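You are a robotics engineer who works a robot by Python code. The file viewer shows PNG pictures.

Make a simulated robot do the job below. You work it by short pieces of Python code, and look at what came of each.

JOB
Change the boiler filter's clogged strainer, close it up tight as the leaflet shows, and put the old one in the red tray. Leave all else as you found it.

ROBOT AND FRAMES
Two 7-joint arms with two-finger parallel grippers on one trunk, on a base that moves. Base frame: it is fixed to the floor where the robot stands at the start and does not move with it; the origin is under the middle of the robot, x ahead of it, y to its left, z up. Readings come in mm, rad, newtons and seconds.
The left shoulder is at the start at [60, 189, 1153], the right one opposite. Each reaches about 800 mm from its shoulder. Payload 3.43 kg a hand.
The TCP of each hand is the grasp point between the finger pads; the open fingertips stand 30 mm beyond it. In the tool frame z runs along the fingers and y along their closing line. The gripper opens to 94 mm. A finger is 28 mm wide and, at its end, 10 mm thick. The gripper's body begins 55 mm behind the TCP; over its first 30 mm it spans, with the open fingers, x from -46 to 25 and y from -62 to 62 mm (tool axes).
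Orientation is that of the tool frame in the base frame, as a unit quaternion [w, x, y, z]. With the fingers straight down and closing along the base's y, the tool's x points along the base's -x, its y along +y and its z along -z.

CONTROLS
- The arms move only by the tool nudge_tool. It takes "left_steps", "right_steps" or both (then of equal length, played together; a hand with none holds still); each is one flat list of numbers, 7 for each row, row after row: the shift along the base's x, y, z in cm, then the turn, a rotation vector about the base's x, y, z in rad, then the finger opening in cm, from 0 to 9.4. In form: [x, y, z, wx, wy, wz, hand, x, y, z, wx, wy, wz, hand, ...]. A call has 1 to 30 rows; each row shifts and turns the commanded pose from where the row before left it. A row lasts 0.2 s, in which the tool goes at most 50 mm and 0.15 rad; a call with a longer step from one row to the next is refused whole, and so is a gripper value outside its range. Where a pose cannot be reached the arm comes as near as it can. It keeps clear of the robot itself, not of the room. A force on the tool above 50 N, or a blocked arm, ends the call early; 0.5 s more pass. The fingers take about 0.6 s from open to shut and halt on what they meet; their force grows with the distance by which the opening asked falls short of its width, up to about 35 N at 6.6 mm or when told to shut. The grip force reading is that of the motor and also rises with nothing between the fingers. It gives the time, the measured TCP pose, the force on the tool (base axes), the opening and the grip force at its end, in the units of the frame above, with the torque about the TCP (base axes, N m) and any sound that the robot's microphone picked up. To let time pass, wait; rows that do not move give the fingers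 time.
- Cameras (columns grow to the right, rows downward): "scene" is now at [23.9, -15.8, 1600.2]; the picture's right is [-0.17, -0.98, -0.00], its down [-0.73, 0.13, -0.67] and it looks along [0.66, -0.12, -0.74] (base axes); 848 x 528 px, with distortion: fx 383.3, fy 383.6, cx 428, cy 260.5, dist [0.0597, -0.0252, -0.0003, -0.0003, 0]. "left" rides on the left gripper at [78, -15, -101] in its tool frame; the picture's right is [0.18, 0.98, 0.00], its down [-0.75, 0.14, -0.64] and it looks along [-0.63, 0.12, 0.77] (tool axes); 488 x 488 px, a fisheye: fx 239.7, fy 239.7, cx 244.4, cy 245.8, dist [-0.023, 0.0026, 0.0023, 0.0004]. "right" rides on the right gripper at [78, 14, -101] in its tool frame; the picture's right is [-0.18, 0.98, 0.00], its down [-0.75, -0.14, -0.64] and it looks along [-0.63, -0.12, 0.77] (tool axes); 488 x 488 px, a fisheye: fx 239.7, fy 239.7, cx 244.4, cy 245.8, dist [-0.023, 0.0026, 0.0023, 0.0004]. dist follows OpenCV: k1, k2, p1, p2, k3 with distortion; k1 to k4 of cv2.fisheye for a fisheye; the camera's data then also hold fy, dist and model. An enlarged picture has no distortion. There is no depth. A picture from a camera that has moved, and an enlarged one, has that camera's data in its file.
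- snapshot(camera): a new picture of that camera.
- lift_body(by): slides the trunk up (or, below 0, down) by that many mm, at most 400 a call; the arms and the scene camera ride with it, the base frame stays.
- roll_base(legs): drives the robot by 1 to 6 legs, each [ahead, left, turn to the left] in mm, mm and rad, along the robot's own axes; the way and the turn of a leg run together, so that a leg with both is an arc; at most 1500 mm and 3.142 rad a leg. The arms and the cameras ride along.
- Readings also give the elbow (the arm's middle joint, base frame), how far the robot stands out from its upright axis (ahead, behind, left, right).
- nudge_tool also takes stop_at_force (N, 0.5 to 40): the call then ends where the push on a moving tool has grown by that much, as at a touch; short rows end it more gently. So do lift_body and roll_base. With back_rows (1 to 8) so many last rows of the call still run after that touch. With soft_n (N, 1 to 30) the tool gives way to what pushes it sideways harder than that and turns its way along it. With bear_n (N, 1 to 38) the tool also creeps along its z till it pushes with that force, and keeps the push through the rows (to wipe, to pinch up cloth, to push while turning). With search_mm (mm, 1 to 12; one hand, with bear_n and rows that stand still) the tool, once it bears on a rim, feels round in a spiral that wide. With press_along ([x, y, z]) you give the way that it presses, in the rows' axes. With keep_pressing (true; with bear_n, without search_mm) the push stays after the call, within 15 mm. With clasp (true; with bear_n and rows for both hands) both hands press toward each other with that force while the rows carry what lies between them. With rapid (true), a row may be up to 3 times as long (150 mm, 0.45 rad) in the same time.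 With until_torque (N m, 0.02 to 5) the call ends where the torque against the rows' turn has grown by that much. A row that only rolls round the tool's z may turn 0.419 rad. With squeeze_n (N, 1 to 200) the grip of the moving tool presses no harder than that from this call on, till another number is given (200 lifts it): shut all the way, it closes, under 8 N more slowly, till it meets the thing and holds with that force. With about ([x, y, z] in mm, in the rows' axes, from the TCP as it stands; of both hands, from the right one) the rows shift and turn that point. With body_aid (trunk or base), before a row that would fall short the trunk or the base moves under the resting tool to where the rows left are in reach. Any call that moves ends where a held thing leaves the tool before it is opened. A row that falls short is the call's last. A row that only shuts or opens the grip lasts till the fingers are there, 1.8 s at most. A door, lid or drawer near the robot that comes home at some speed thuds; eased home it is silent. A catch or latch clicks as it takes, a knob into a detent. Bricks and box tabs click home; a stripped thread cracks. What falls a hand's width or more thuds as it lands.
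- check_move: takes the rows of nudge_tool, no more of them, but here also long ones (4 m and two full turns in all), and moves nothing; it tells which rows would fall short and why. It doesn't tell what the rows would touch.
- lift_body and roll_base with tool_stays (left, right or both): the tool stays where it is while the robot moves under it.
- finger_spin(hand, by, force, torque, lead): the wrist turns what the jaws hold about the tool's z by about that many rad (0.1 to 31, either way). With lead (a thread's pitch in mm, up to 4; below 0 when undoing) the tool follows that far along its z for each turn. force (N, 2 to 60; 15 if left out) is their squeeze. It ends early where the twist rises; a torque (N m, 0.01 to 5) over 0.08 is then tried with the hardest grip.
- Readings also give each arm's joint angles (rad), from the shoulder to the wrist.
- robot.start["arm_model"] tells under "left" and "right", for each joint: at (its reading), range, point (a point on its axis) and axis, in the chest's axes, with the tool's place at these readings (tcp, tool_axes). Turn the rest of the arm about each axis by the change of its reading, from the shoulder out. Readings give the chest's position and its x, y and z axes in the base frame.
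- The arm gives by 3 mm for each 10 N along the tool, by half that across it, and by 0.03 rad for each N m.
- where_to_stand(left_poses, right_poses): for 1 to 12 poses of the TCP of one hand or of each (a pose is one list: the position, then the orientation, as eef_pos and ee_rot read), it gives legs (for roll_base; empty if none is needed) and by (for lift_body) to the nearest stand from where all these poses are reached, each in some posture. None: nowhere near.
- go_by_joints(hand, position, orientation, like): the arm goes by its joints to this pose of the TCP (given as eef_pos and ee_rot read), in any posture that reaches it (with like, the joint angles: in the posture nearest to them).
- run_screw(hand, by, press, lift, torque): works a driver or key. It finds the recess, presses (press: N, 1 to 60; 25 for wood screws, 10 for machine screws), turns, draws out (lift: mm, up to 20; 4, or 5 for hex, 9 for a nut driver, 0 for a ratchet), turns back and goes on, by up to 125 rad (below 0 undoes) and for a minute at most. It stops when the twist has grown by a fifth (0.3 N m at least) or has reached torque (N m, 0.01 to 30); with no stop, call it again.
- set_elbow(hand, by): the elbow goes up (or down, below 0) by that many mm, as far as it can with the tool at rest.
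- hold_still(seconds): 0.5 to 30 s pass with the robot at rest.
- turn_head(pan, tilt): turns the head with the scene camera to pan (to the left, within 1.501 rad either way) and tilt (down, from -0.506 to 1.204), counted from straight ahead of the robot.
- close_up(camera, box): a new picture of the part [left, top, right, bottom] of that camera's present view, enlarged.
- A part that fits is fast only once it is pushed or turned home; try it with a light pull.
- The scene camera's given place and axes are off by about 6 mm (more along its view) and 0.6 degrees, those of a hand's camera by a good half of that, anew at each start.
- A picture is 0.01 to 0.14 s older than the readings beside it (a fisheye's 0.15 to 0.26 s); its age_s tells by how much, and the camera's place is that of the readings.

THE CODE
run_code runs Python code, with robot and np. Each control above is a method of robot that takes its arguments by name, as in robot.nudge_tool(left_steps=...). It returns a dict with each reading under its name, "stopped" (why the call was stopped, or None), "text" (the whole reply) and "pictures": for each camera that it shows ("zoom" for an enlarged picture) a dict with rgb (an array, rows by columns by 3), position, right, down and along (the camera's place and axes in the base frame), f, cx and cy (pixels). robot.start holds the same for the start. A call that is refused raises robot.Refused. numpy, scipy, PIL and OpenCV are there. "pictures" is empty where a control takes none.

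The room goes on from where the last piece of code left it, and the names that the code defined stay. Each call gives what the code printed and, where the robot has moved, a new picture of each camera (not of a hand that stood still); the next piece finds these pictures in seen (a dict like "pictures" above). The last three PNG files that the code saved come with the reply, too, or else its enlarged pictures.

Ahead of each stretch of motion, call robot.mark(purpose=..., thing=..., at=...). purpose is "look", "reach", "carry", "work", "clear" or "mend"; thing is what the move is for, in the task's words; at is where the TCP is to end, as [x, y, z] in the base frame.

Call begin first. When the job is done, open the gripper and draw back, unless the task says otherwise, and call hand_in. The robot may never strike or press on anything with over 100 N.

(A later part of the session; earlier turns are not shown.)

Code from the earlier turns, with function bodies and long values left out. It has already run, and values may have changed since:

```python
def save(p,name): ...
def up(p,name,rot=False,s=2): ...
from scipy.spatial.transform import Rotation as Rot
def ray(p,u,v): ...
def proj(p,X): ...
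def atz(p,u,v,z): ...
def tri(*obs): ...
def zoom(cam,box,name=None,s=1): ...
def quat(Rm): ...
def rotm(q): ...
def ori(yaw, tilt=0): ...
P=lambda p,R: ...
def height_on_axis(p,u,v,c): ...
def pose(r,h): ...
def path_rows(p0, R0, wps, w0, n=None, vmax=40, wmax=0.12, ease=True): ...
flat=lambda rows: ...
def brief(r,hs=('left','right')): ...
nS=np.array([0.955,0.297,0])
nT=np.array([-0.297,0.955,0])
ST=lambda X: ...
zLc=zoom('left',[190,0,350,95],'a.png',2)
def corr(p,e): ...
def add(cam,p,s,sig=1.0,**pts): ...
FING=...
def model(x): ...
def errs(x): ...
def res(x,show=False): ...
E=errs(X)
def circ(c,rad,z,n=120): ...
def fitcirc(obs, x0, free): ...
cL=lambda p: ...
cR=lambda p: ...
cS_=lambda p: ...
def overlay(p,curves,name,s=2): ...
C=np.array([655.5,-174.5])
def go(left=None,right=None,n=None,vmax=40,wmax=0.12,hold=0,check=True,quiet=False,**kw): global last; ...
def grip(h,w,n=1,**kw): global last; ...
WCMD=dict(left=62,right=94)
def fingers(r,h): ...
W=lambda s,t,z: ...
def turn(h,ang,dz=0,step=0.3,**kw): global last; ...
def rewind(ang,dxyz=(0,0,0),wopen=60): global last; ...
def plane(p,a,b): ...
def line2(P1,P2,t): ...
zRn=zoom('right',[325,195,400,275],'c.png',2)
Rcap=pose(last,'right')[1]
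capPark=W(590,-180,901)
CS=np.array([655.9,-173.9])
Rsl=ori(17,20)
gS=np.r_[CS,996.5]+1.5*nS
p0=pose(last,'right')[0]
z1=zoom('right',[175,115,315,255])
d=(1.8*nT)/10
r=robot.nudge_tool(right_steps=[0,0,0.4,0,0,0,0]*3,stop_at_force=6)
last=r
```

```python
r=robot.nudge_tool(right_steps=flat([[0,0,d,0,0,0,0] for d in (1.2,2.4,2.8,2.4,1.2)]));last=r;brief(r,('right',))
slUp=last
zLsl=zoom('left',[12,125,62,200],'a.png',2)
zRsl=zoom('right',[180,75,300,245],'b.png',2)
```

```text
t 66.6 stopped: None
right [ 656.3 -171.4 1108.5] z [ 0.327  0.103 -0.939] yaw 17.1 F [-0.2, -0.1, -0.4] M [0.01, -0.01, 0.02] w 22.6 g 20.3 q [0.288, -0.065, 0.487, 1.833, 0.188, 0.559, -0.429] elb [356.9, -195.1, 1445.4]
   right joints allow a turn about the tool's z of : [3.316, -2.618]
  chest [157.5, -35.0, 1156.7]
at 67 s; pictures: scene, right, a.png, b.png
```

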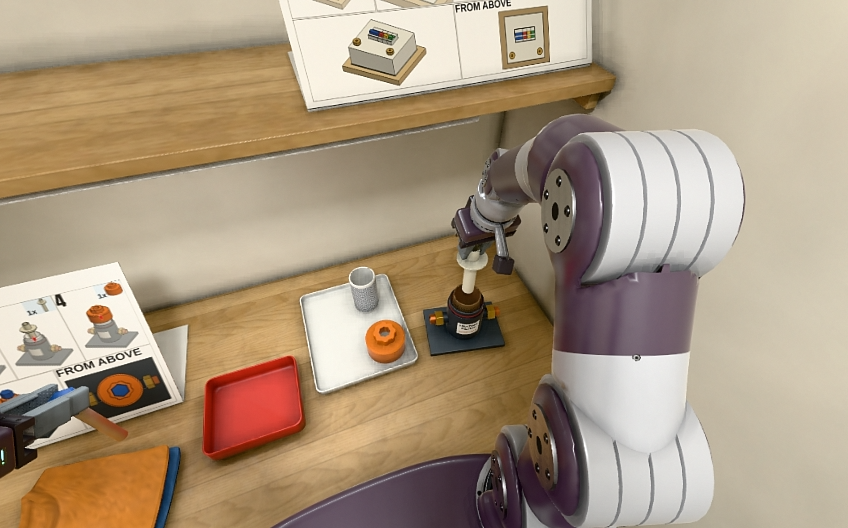

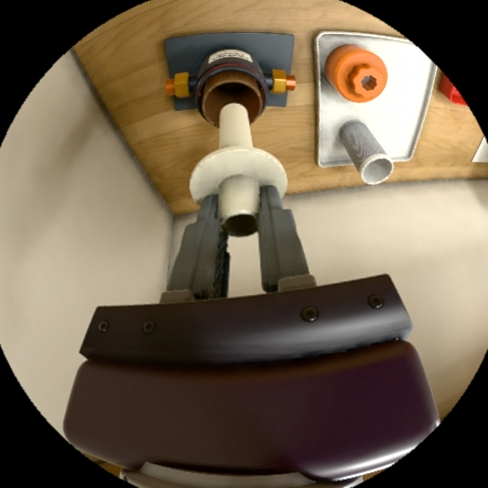

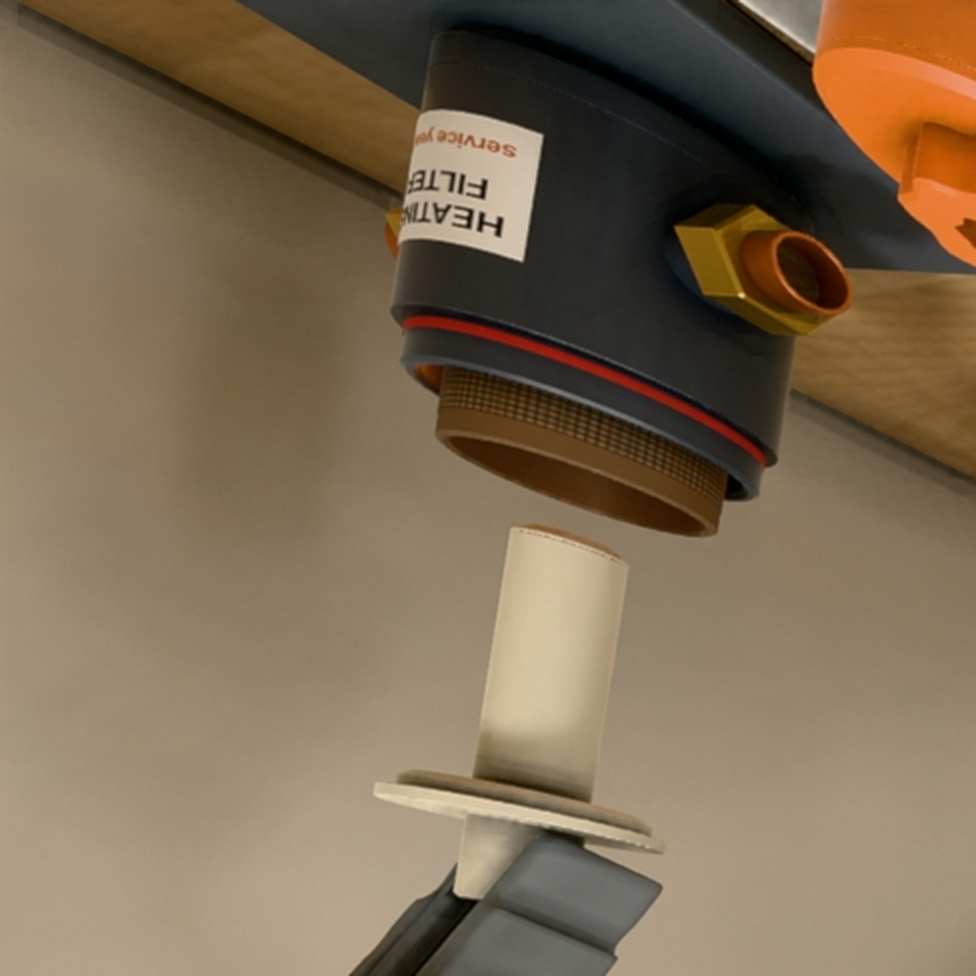

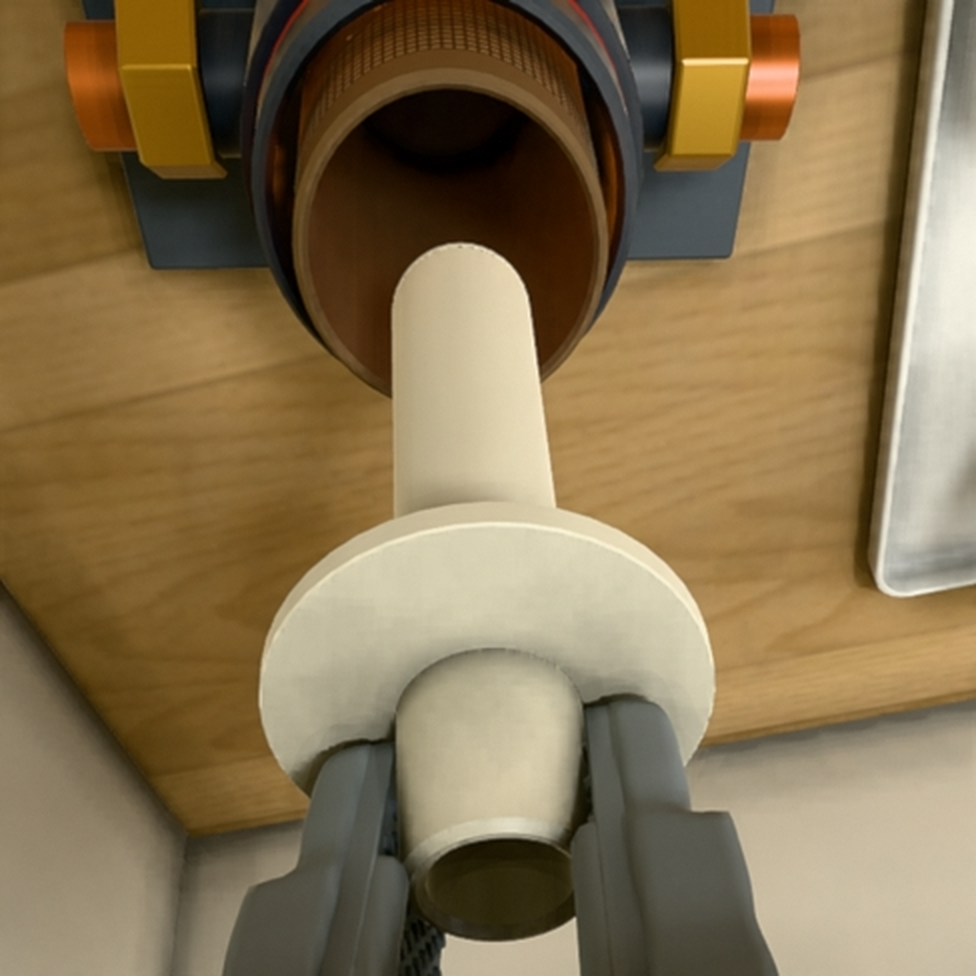

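```python
a=fitcirc([(cL(zLsl),2,[(512,529),(540,533),(580,545),(626,564)]),(cR(zRsl),2,[(393,305),(410,265),(435,247),(462,242),(500,255),(525,290)])],[656,-172,11.8,978],[0,1,2,3]);print('sleeve bottom',a)
b=fitcirc([(cL(zLsl),2,[(375,796),(450,811),(520,825),(600,842),(662,852)]),(cR(zRsl),2,[(260,690),(290,610),(370,545),(490,522),(600,548),(685,615),(715,700)])],[656,-172,29,1072],[0,1,2,3]);print('flange top',b)
c=fitcirc([(cL(zLsl),2,[(436,432),(470,432),(560,452),(660,490),(718,530),(690,536),(560,502),(470,462)]),(cR(zRsl),2,[(293,235),(320,135),(380,82),(445,67),(520,88),(585,155),(608,235),(580,330),(330,350)])],[656,-174,29,956],[0,1,2,3]);print('old top',c)
print('new top',fitcirc([(cR(zRn),2,[(318,790),(350,700),(450,622),(580,586),(690,604),(749,690),(700,785),(580,860),(460,883),(360,860)]),(cL(zLc),2,[(668,525),(690,549),(760,545),(850,520),(940,478),(720,468),(820,415),(900,392)])],[733,52,29,930],[0,1,2,3]))
zLn=zoom('left',[95,95,150,160],'a.png',2)
zRn2=zoom('right',[330,110,405,190],'b.png',2)
```

```text
sleeve bottom (array([ 652.1, -172. ,   12.3,  979.2]), 1.03)
flange top (array([ 652.8, -172.6,   29.1, 1072.7]), 1.54)
old top (array([ 653.6, -172.9,   29.2,  956.8]), 1.81)
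new top (array([733.4,  55.2,  29.6, 930.9]), 2.47)
at 67 s; pictures: a.png, b.png
```

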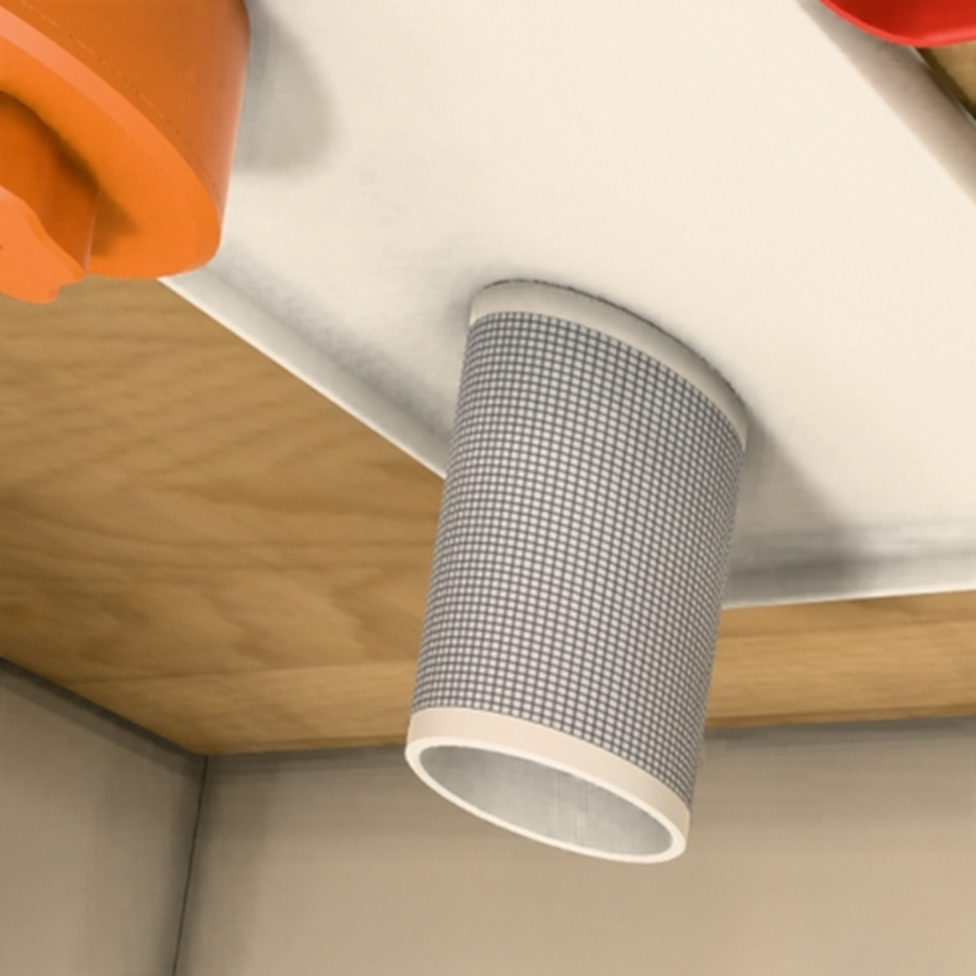

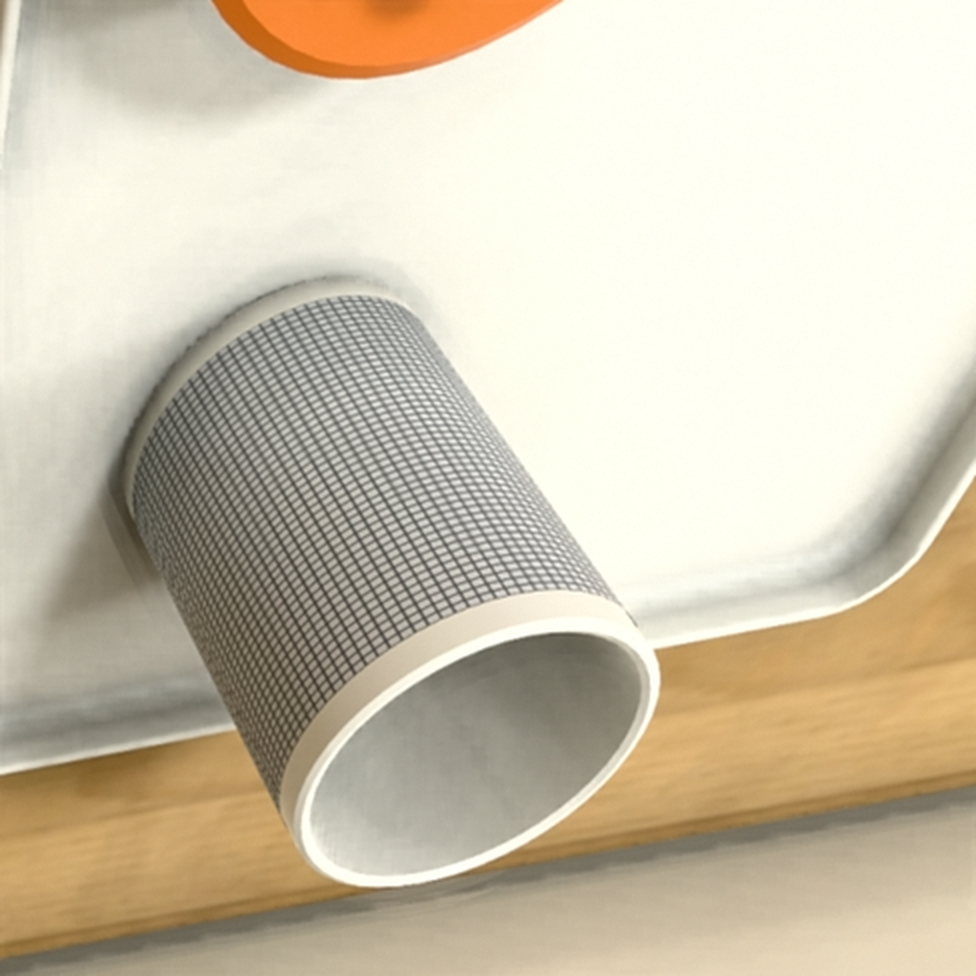

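```python
Rs=pose(last,'right')[1]
slPark=W(592,-72,957)
r=go(right=[(W(572,-270,1103),Rs,0),(W(584,-130,1060),Rs,0),(W(591,-78,1005),Rs,0),(slPark+[0,0,8],Rs,0)],n=12)
r=robot.nudge_tool(right_steps=[0,0,-0.2,0,0,0,0]*8,stop_at_force=2.5);last=r;brief(r,('right',))
```

```text
t 70.0 stopped: None
right [587.2 105.2 964.8] z [ 0.328  0.101 -0.939] yaw 16.9 F [0.2, 0.5, -0.7] M [-0.01, -0.02, 0.0] w 22.6 g 19.8 q [-0.546, 0.281, 0.73, 1.545, -0.567, 0.333, 1.065] elb [402.5, -49.0, 1366.7]
   right joints allow a turn about the tool's z of : [2.094, -4.363]
  chest [158.1, -33.2, 1156.2]
t 71.7 stopped: stopped in row 6 (right hand): the force on the tool changed by as much as was asked; the commanded pose now lies on the row's line, as far along as the tool got
right [585.5 106.4 956. ] z [ 0.328  0.101 -0.939] yaw 16.9 F [-0.7, 0.1, 0.3] M [-0.03, -0.04, 0.01] w 22.6 g 19.7 q [-0.548, 0.29, 0.75, 1.529, -0.593, 0.321, 1.093] elb [402.3, -48.4, 1356.7]
   right joints allow a turn about the tool's z of : [2.094, -4.363]
   stopped in row 6 (right hand) : the force on the tool changed by as much as was asked; the commanded pose now lies on the row's line, as far along as the tool got
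  chest [158.1, -33.2, 1156.2]
at 72 s; pictures: scene, right
```

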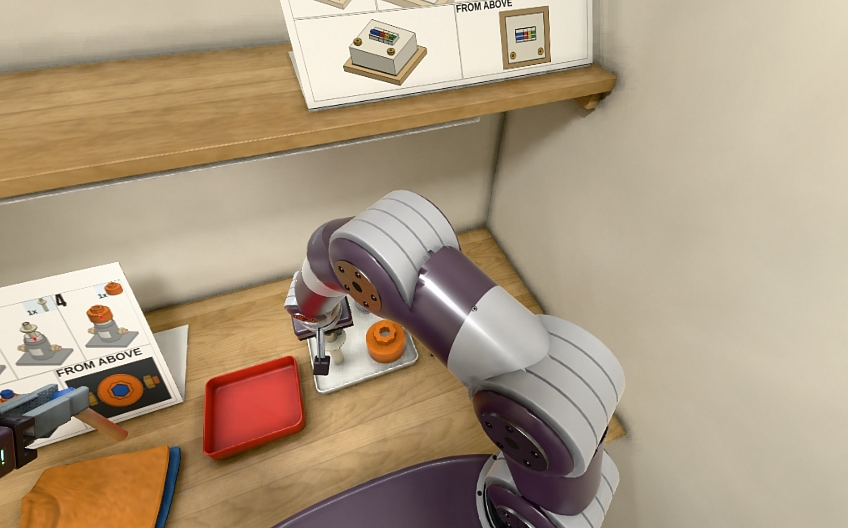

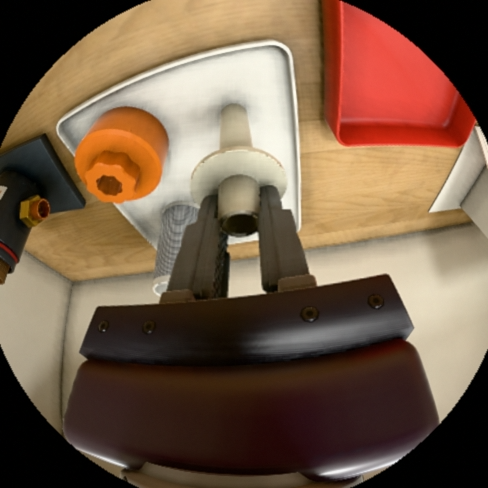

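```python
slDown=last
robot.mark(purpose='clear',thing='flanged sleeve',at=(slPark+[0,0,40]).tolist())
r=robot.nudge_tool(right_steps=[0,0,0,0,0,0,2.8, 0,0,0,0,0,0,4.6]);last=r;WCMD['right']=46;brief(r,('right',))
z1=zoom('right',[180,85,300,245],'a.png',2)
```

```text
t 72.8 stopped: None
right [586.  106.2 956.4] z [ 0.327  0.101 -0.94 ] yaw 17.2 F [0.0, 0.4, -0.1] M [0.02, 0.02, -0.03] w 45.9 g 0.0 q [-0.548, 0.293, 0.745, 1.529, -0.586, 0.325, 1.086] elb [401.2, -48.6, 1360.0]
   left_mean force : [0.13, 0.06, -2.04]
   right_mean force : [-0.03, 0.12, -0.04]
   right joints allow a turn about the tool's z of : [2.094, -4.363]
  chest [158.0, -33.2, 1156.2]
at 73 s; pictures: scene, right, a.png
```

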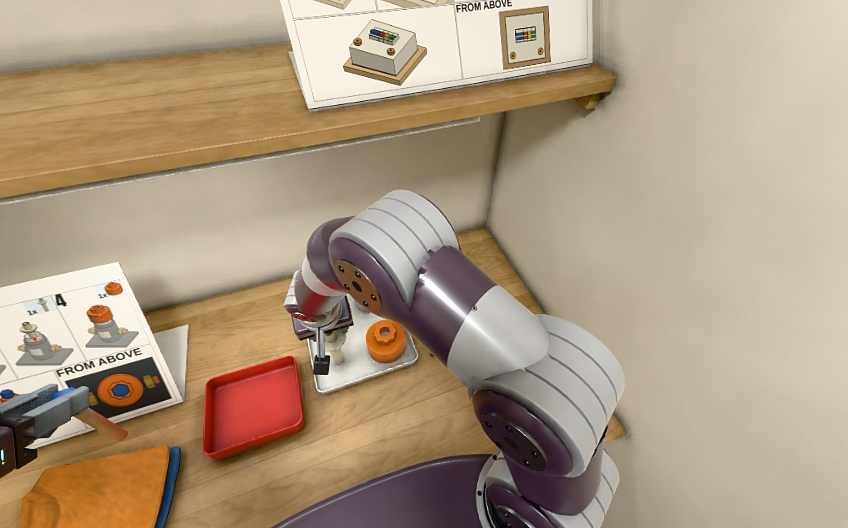

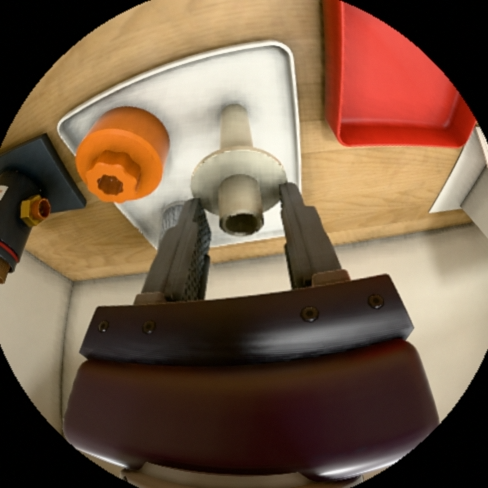

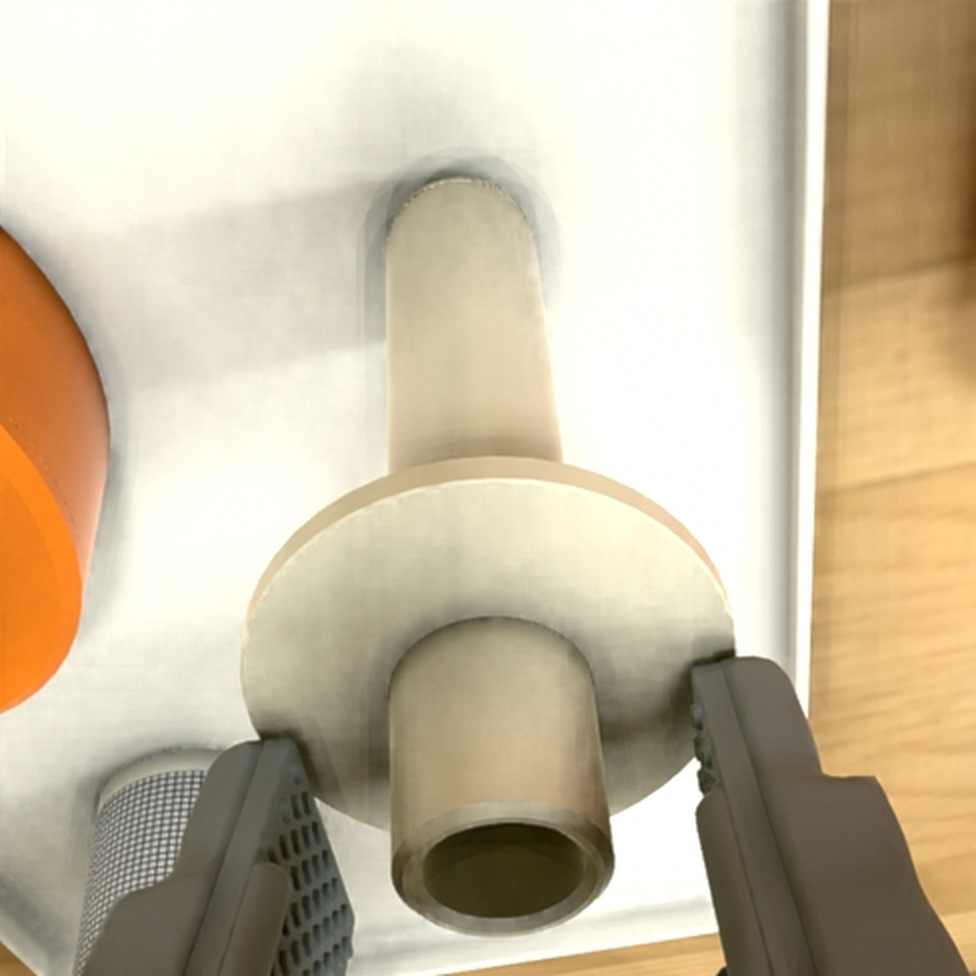

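```python
p0=pose(last,'right')[0]
Rv=ori(17,0);gO=np.array([655.0,-173.5,973.0])
robot.mark(purpose='reach',thing='clogged strainer',at=gO.tolist())
r=go(right=[(p0+[0,0,42],Rs,48),(W(582,-150,1020),ori(17,14),62),(W(574,-320,1015),ori(17,2),80),(gO+[0,0,28],Rv,80),(gO,Rv,80)],n=13)
z1=zoom('right',[165,125,325,275]);overlay(cR(z1),[circ(gO,29,956.3),circ(C,37,939)]+fingers(last,'right'),'a.png')
```

```text
t 76.3 stopped: None
right [ 657.1 -173.3  973.9] z [ 0.002  0.002 -1.   ] yaw 16.9 F [0.8, 0.4, -0.1] M [-0.01, -0.05, -0.01] w 79.6 g 0.0 q [0.241, 0.358, 0.524, 1.641, 0.005, 0.618, -0.241] elb [471.6, -184.8, 1381.8]
   right joints allow a turn about the tool's z of : [3.142, -2.618]
  chest [158.0, -35.1, 1155.3]
at 76 s; pictures: scene, right, a.png
```

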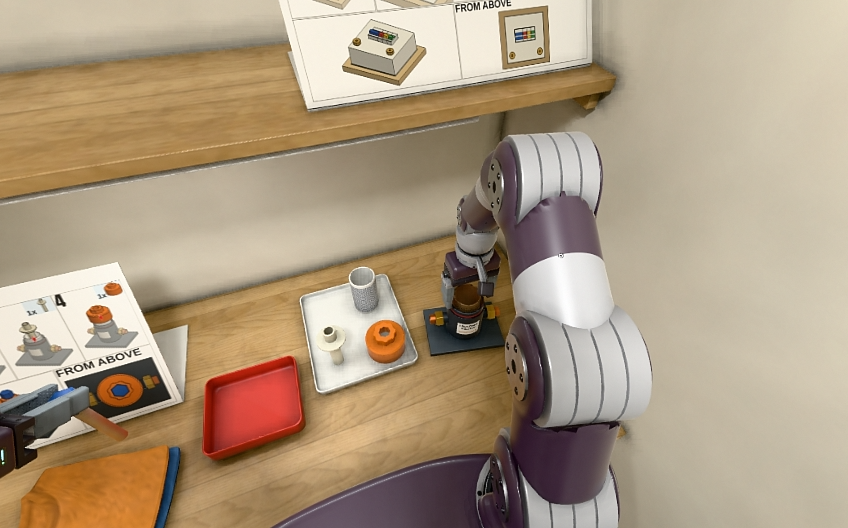

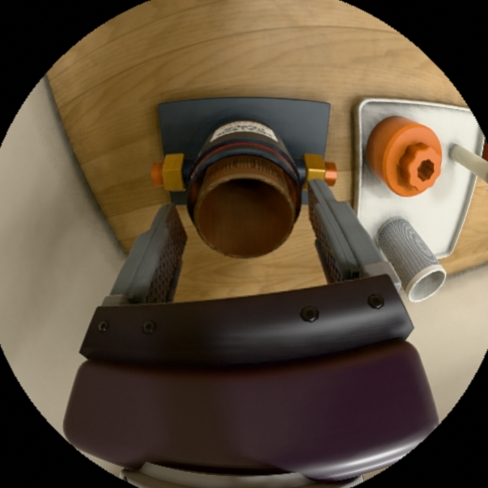

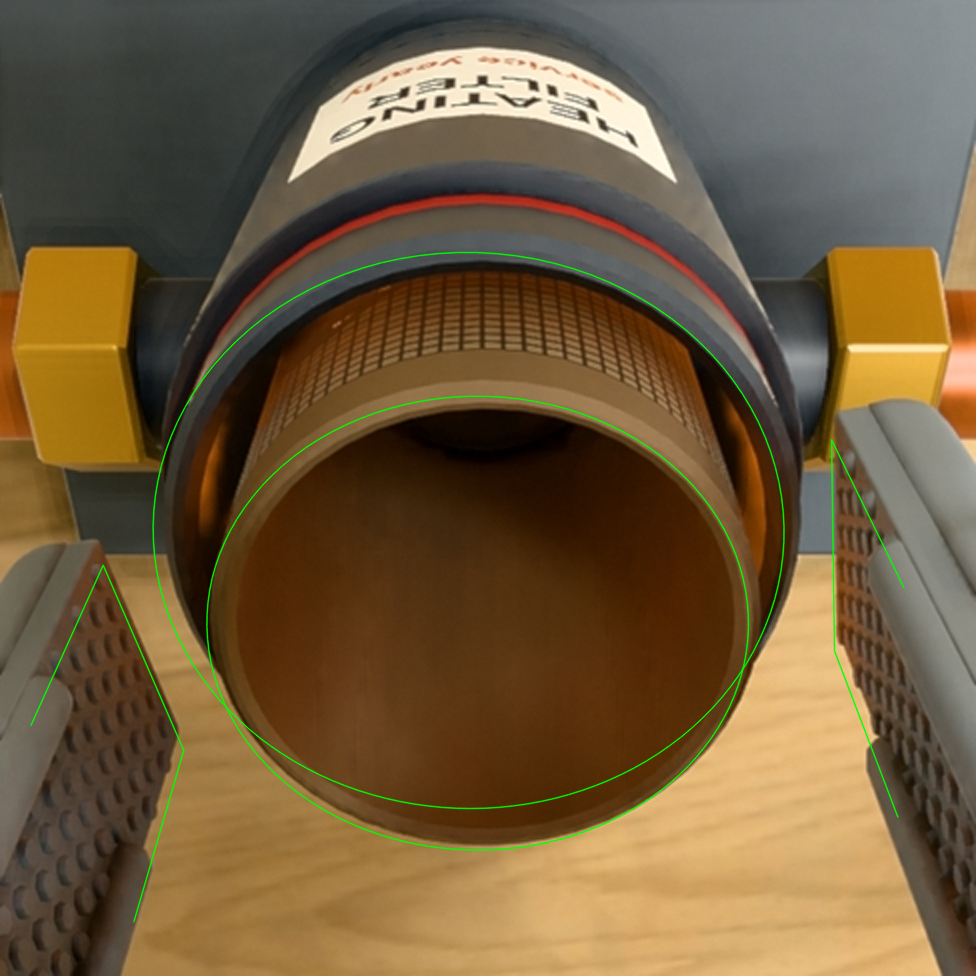

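```python
TC={}
for cam,p,(t,R),w,pts in FING:
    q=corr(p,E[cam]);TC[cam]=dict(position=R.T@(q['position']-t),right=R.T@q['right'],down=R.T@q['down'],along=R.T@q['along'])
print(TC)
def toolcam(p,h): q=dict(p);q.update(TC[h]);return q
def handcam(p,h,R,t=np.zeros(3)):
    q=dict(p);T=TC[h];q.update(position=t+R@T['position'],right=R@T['right'],down=R@T['down'],along=R@T['along']);return q
def campose(p,h):
    q=corr(p,E[h]);T=TC[h];B=np.stack([q['right'],q['down'],q['along']],1);A=np.stack([T['right'],T['down'],T['along']],1);R=B@A.T
    return q['position']-R@T['position'],R
print('tcp by camera',campose(z1,'right')[0],'reading',pose(last,'right')[0])
Rn=pose(last,'right')[1]
hc=handcam(z1,'right',Rn)
rim=[(211,620),(240,510),(330,418),(480,380),(630,420),(730,510),(760,620),(720,745),(620,820),(480,845),(330,812),(240,725)]
print('old rim rel. TCP',fitcirc([(hc,2,rim)],[0,0,29.2,-17],[0,1,3]))
neck=[(171,520),(200,410),(300,300),(400,257),(485,248),(570,257),(680,310),(770,410),(795,520)]
print('neck rel. TCP',fitcirc([(hc,2,neck)],[0,0,36,-35],[0,1,2]))
```

```text
{'left': {'position': array([  76.456,  -12.412, -102.418]), 'right': array([0.183, 0.983, 0.   ]), 'down': array([-0.747,  0.139, -0.65 ]), 'along': array([-0.639,  0.119,  0.76 ])}, 'right': {'position': array([ 75.044,  15.144, -96.334]), 'right': array([-0.186,  0.982,  0.002]), 'down': array([-0.756, -0.142, -0.639]), 'along': array([-0.627, -0.12 ,  0.77 ])}}
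tcp by camera [ 654.297 -173.704  973.751] reading [ 657.1 -173.3  973.9]
old rim rel. TCP (array([ -1. ,   0.8,  29.2, -16.2]), 1.32)
neck rel. TCP (array([  0.2,   0.8,  36.5, -35. ]), 0.43)
at 76 s; pictures: none, as the robot has not moved
```

```python
r=robot.nudge_tool(right_steps=[0,0.05,-0.05,0,0,0,6.8, 0,0,0,0,0,0,0],squeeze_n=15);last=r;WCMD['right']=0;brief(r,('right',))
oldGrip=last
redSpot=W(535,75,948)
robot.mark(purpose='carry',thing='clogged strainer to the red tray',at=redSpot.tolist())
r=robot.nudge_tool(right_steps=[0,0,0.4,0,0,0,0]*3,stop_at_force=6);last=r;brief(r,('right',))
if r['stopped'] is None:
    r=robot.nudge_tool(right_steps=flat([[0,0,d,0,0,0,0] for d in (1.2,2.1,2.3,2.1,1.0)]));last=r;brief(r,('right',))
    zLos=zoom('left',[12,125,62,200],'a.png',2)
    zRos=zoom('right',[170,90,320,260],'b.png',2)
```

```text
t 78.1 stopped: None
right [ 657.  -172.9  973.4] z [-0.004 -0.001 -1.   ] yaw 17.0 F [-0.8, 0.1, 0.0] M [0.01, 0.02, -0.01] w 56.4 g 13.0 q [0.237, 0.361, 0.524, 1.637, -0.002, 0.623, -0.232] elb [468.9, -186.5, 1377.1]
   right joints allow a turn about the tool's z of : [3.142, -2.618]
  chest [158.0, -35.1, 1155.3]
t 79.1 stopped: None
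right [ 655.4 -173.8  985.5] z [-0.002 -0.    -1.   ] yaw 17.0 F [-0.2, -0.4, -0.6] M [-0.02, 0.01, -0.01] w 56.0 g 13.0 q [0.237, 0.339, 0.51, 1.644, -0.002, 0.653, -0.232] elb [465.1, -183.2, 1386.0]
   right joints allow a turn about the tool's z of : [3.142, -2.618]
  chest [157.9, -35.1, 1155.3]
t 80.5 stopped: None
right [ 655.4 -172.7 1070.8] z [-0.004 -0.001 -1.   ] yaw 17.0 F [-0.3, -0.2, -0.6] M [0.0, 0.0, 0.02] w 56.0 g 12.8 q [0.236, 0.218, 0.398, 1.639, -0.002, 0.89, -0.232] elb [425.6, -188.8, 1421.3]
   right joints allow a turn about the tool's z of : [3.142, -2.793]
  chest [157.8, -35.0, 1155.3]
at 80 s; pictures: scene, right, a.png, b.png
```

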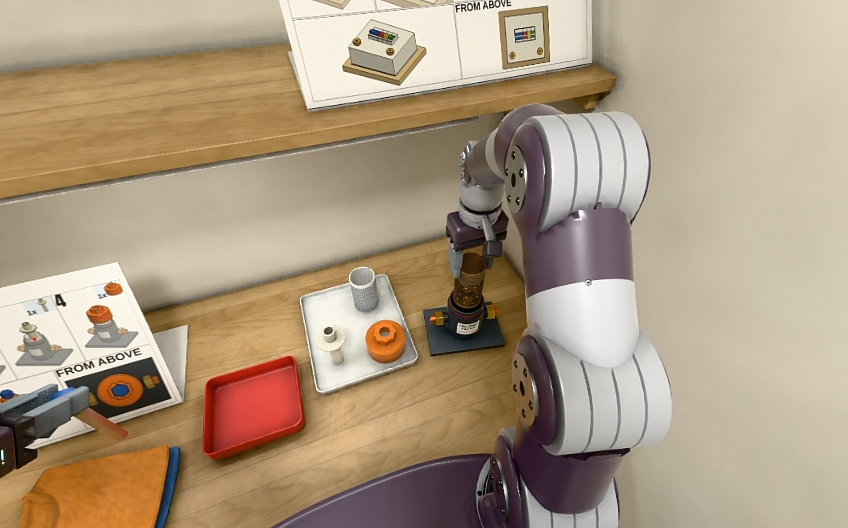

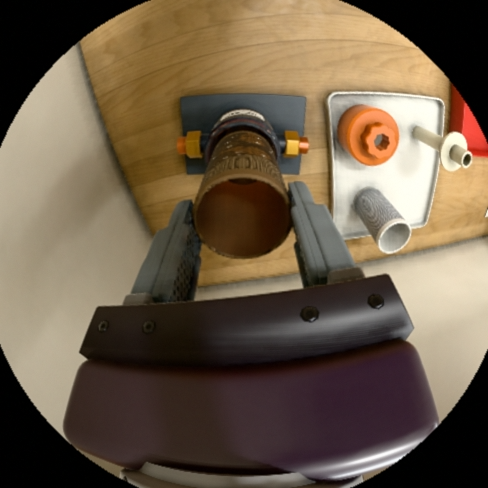

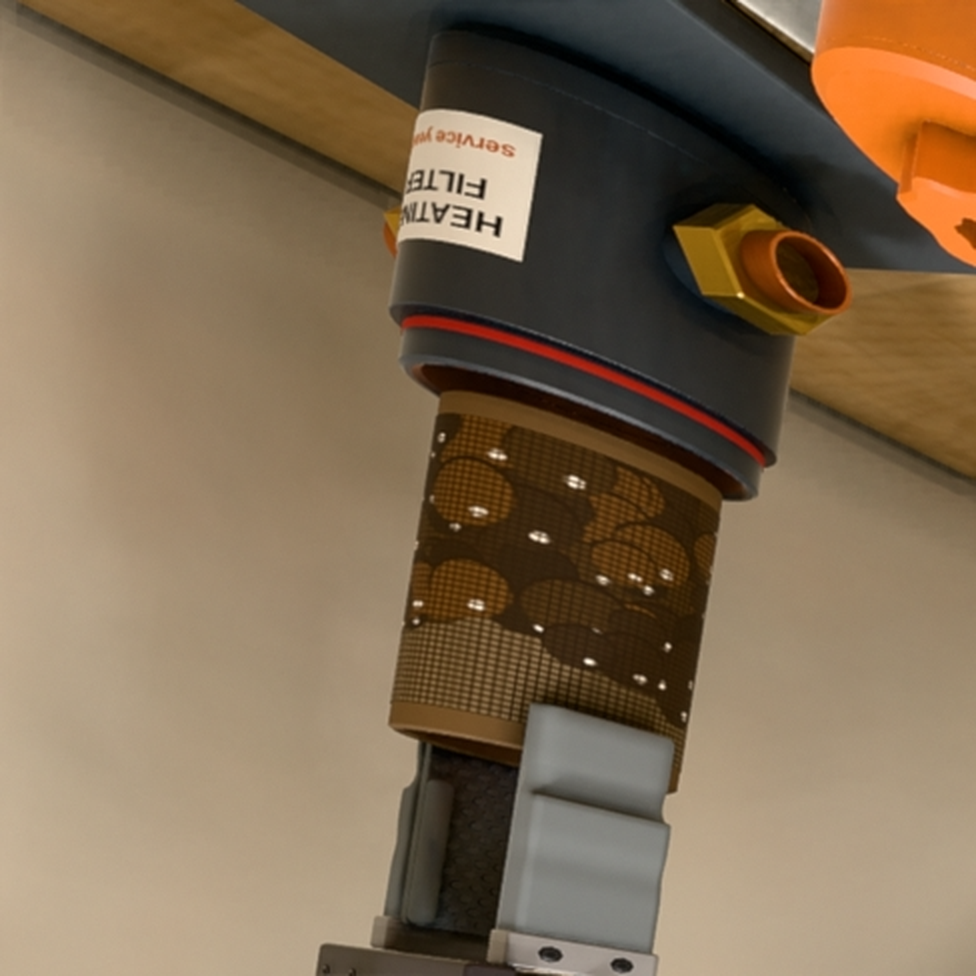

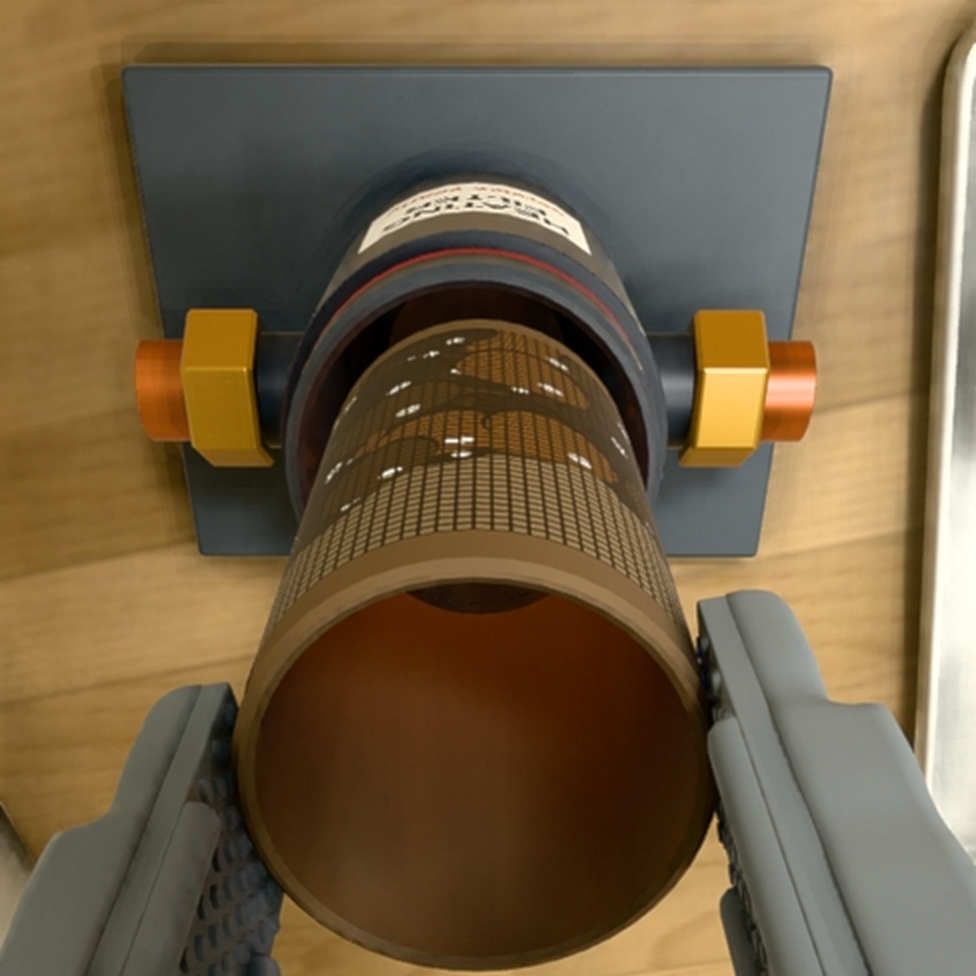

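```python
oldUp=last;oldUpCam=campose(zRos,'right')[0];print(oldUpCam)
Ro=pose(last,'right')[1];Ro2=Rot.from_euler('z',20,degrees=True).as_matrix()@Ro
redSpot=W(540,80,946)
r=go(right=[(W(535,-290,1070),Ro,0),(W(497,-100,1058),Rot.from_euler('z',10,degrees=True).as_matrix()@Ro,0),(W(525,45,1020),Ro2,0),(W(540,80,985),Ro2,0),(redSpot+[0,0,9],Ro2,0)],n=15)
if r:
    r=robot.nudge_tool(right_steps=[0,0,-0.3,0,0,0,0]*6,stop_at_force=2.5);last=r;brief(r,('right',))
```

```text
[ 653.547 -172.12  1073.011]
t 84.2 stopped: None
right [490.9 237.9 956.5] z [-0.003 -0.003 -1.   ] yaw 36.7 F [-0.6, 0.0, 0.4] M [0.03, -0.01, -0.01] w 56.0 g 13.0 q [-0.799, 0.733, 0.36, 1.21, 0.003, 0.841, 0.454] elb [390.7, 38.6, 1317.5]
   right joints allow a turn about the tool's z of : [2.443, -3.316]
  chest [156.5, -32.7, 1156.6]
t 85.7 stopped: stopped in row 5 (right hand): the force on the tool changed by as much as was asked; the commanded pose now lies on the row's line, as far along as the tool got
right [491.7 237.7 947.8] z [-0.007 -0.004 -1.   ] yaw 36.7 F [-0.2, -0.2, 1.0] M [0.03, -0.01, -0.03] w 56.0 g 12.9 q [-0.798, 0.747, 0.367, 1.206, 0.003, 0.826, 0.454] elb [390.8, 38.8, 1311.6]
   right joints allow a turn about the tool's z of : [2.443, -3.316]
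   stopped in row 5 (right hand) : the force on the tool changed by as much as was asked; the commanded pose now lies on the row's line, as far along as the tool got
  chest [156.4, -32.7, 1156.6]
at 86 s; pictures: scene, right
```

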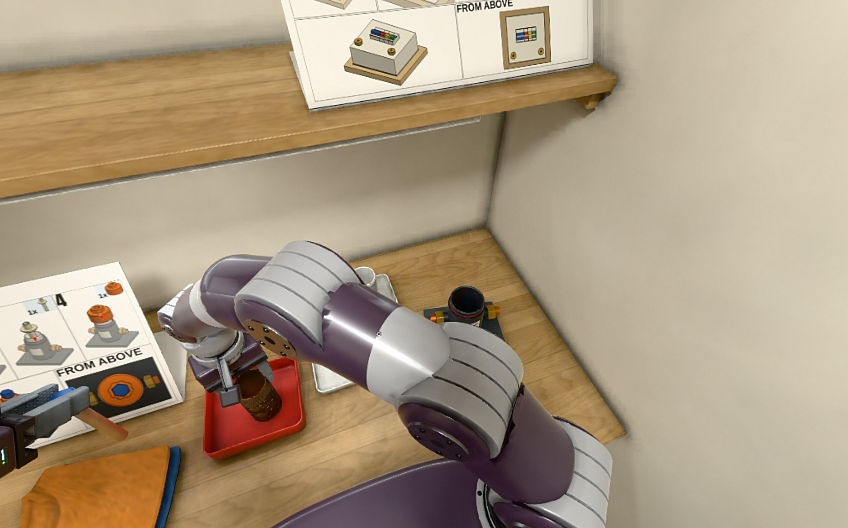

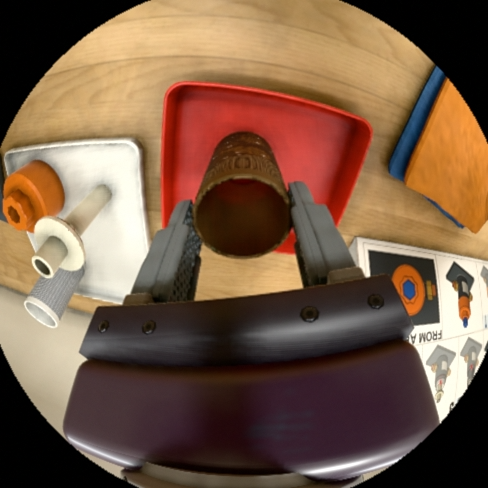

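```python
robot.mark(purpose='clear',thing='clogged strainer',at=(redSpot+[0,0,35]).tolist())
grip('right',78)
Rn=ori(17,10);NS=np.array([732.5,54.0]);gN=np.r_[NS,931+17.0]
robot.mark(purpose='reach',thing='new strainer',at=gN.tolist())
p0,R0_=pose(last,'right')
r=go(right=[(p0+[0,0,36],R0_,78),(W(580,0,1003),ori(28,5),80),(W(650,-115,1000),ori(20,10),82),(gN+[0,0,30]-5*nS,Rn,82),(gN,Rn,82)],n=13)
z1=zoom('right',[165,125,325,275]);overlay(cR(z1),[circ(gN,29.2,931)]+fingers(last,'right'),'a.png')
```

```text
t 86.3 stopped: None
right [491.8 235.4 947.8] z [-0.007 -0.004 -1.   ] yaw 36.7 F [0.3, 0.0, 0.2] M [-0.01, 0.01, 0.01] w 78.5 g 0.1 q [-0.798, 0.747, 0.367, 1.206, 0.003, 0.826, 0.454] elb [390.8, 38.8, 1311.6]
   left_mean force : [0.13, -0.15, -1.5]
   right_mean force : [-0.08, 0.0, -0.32]
   right joints allow a turn about the tool's z of : [2.443, -3.316]
  chest [156.5, -32.8, 1156.6]
t 89.2 stopped: None
right [732.6  54.  947.6] z [ 0.172  0.05  -0.984] yaw 17.2 F [-0.2, 0.6, 0.0] M [-0.01, 0.0, -0.02] w 81.3 g 0.1 q [-0.213, 0.75, 0.384, 1.183, -0.063, 0.646, 0.257] elb [500.7, -67.4, 1309.1]
   right joints allow a turn about the tool's z of : [2.618, -3.142]
  chest [159.1, -33.0, 1154.7]
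at 89 s; pictures: scene, right, a.png
```

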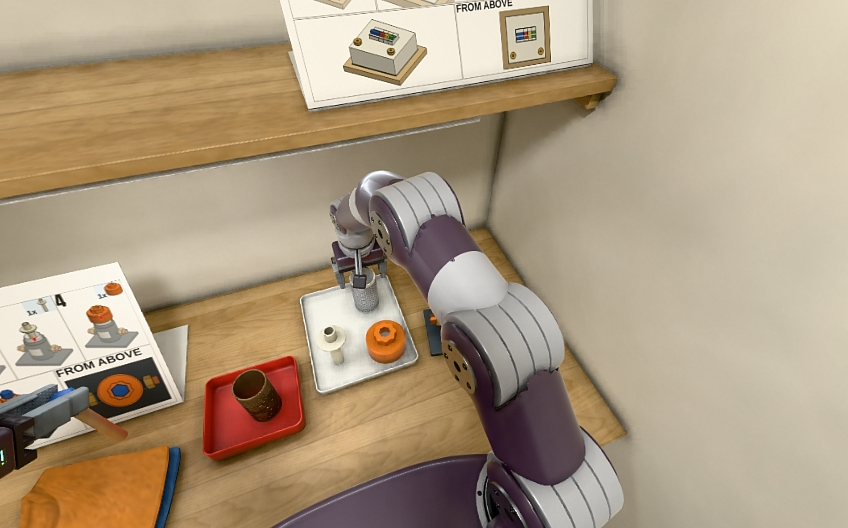

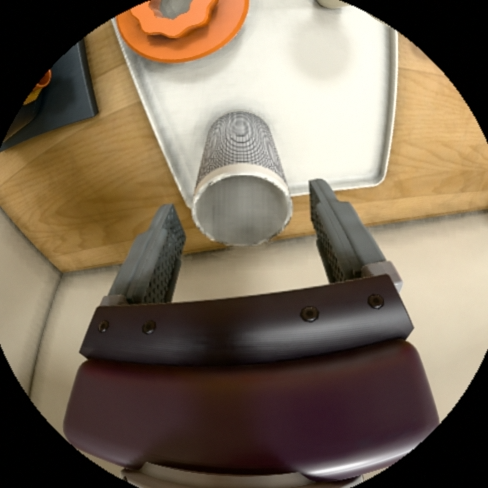

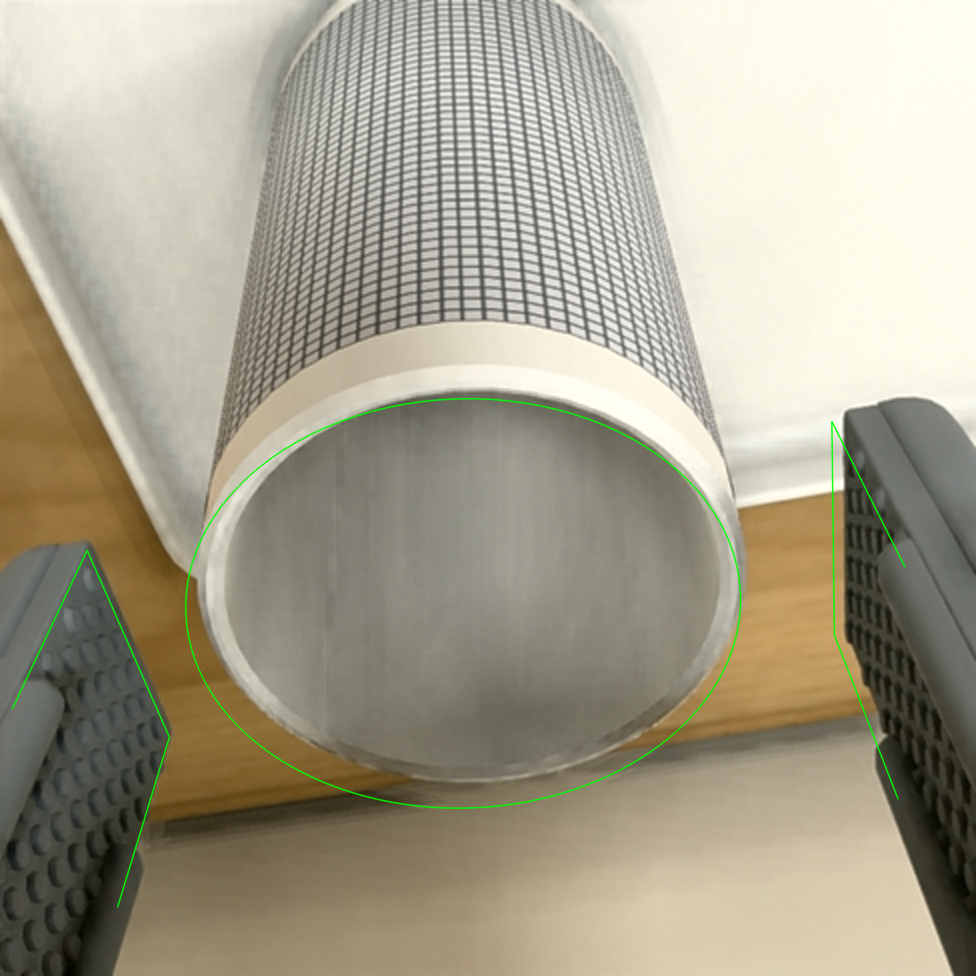

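```python
Rm=pose(last,'right')[1];hc=handcam(z1,'right',Rm)
rim=[(199,590),(225,490),(320,402),(470,364),(620,397),(715,480),(746,580),(700,695),(600,760),(470,782),(330,752),(230,675)]
f_,e_=fitcirc([(hc,2,rim)],[0,0,29.2,-17],[0,1,3]);print(f_,e_,'s,t',f_[:2]@nS[:2],f_[:2]@nT[:2]);print(campose(z1,'right')[0])
```

```text
[  0.2   0.3  29.2 -20.4] 1.15 s,t 0.2801 0.22709999999999997
[731.013  54.543 948.192]
at 89 s; pictures: none, as the robot has not moved
```

```python
r=robot.nudge_tool(right_steps=[0.02,0.03,-0.25,0,0,0,6.8, 0,0,0,0,0,0,0],squeeze_n=15);last=r;WCMD['right']=0;brief(r,('right',))
newGrip=last
CB=np.array([654.8,-173.3])
robot.mark(purpose='carry',thing='new strainer into the filter body',at=[654.8,-173.3,974])
p0,Rn1=pose(last,'right')
hov=np.r_[CB,1070]
r=go(right=[(p0+[0,0,25],Rn1,0),(W(680,-235,1005),Rn1,0),(W(625,-285,1058),Rn1,0),(W(590,-330,1073),Rn1,0),(hov,Rn1,0)],n=12)
zL2=zoom('left',[12,125,62,200],'a.png',2)
zR2=zoom('right',[170,80,320,250],'b.png',2)
```

```text
t 91.1 stopped: None
right [732.3  53.6 944.9] z [ 0.169  0.052 -0.984] yaw 17.3 F [-0.1, 0.3, 0.2] M [0.0, 0.01, 0.01] w 55.9 g 13.7 q [-0.213, 0.757, 0.384, 1.178, -0.061, 0.648, 0.255] elb [503.6, -64.6, 1304.9]
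   right joints allow a turn about the tool's z of : [2.618, -3.142]
  chest [159.0, -33.1, 1154.7]
t 94.7 stopped: None
right [ 655.6 -171.6 1069. ] z [ 0.169  0.052 -0.984] yaw 17.3 F [-0.2, 0.3, -0.2] M [0.02, 0.02, 0.03] w 55.9 g 14.4 q [0.257, 0.091, 0.473, 1.754, 0.075, 0.651, -0.314] elb [395.7, -189.8, 1428.5]
   right joints allow a turn about the tool's z of : [3.316, -2.618]
  chest [156.7, -33.8, 1156.0]
at 95 s; pictures: scene, right, a.png, b.png
```

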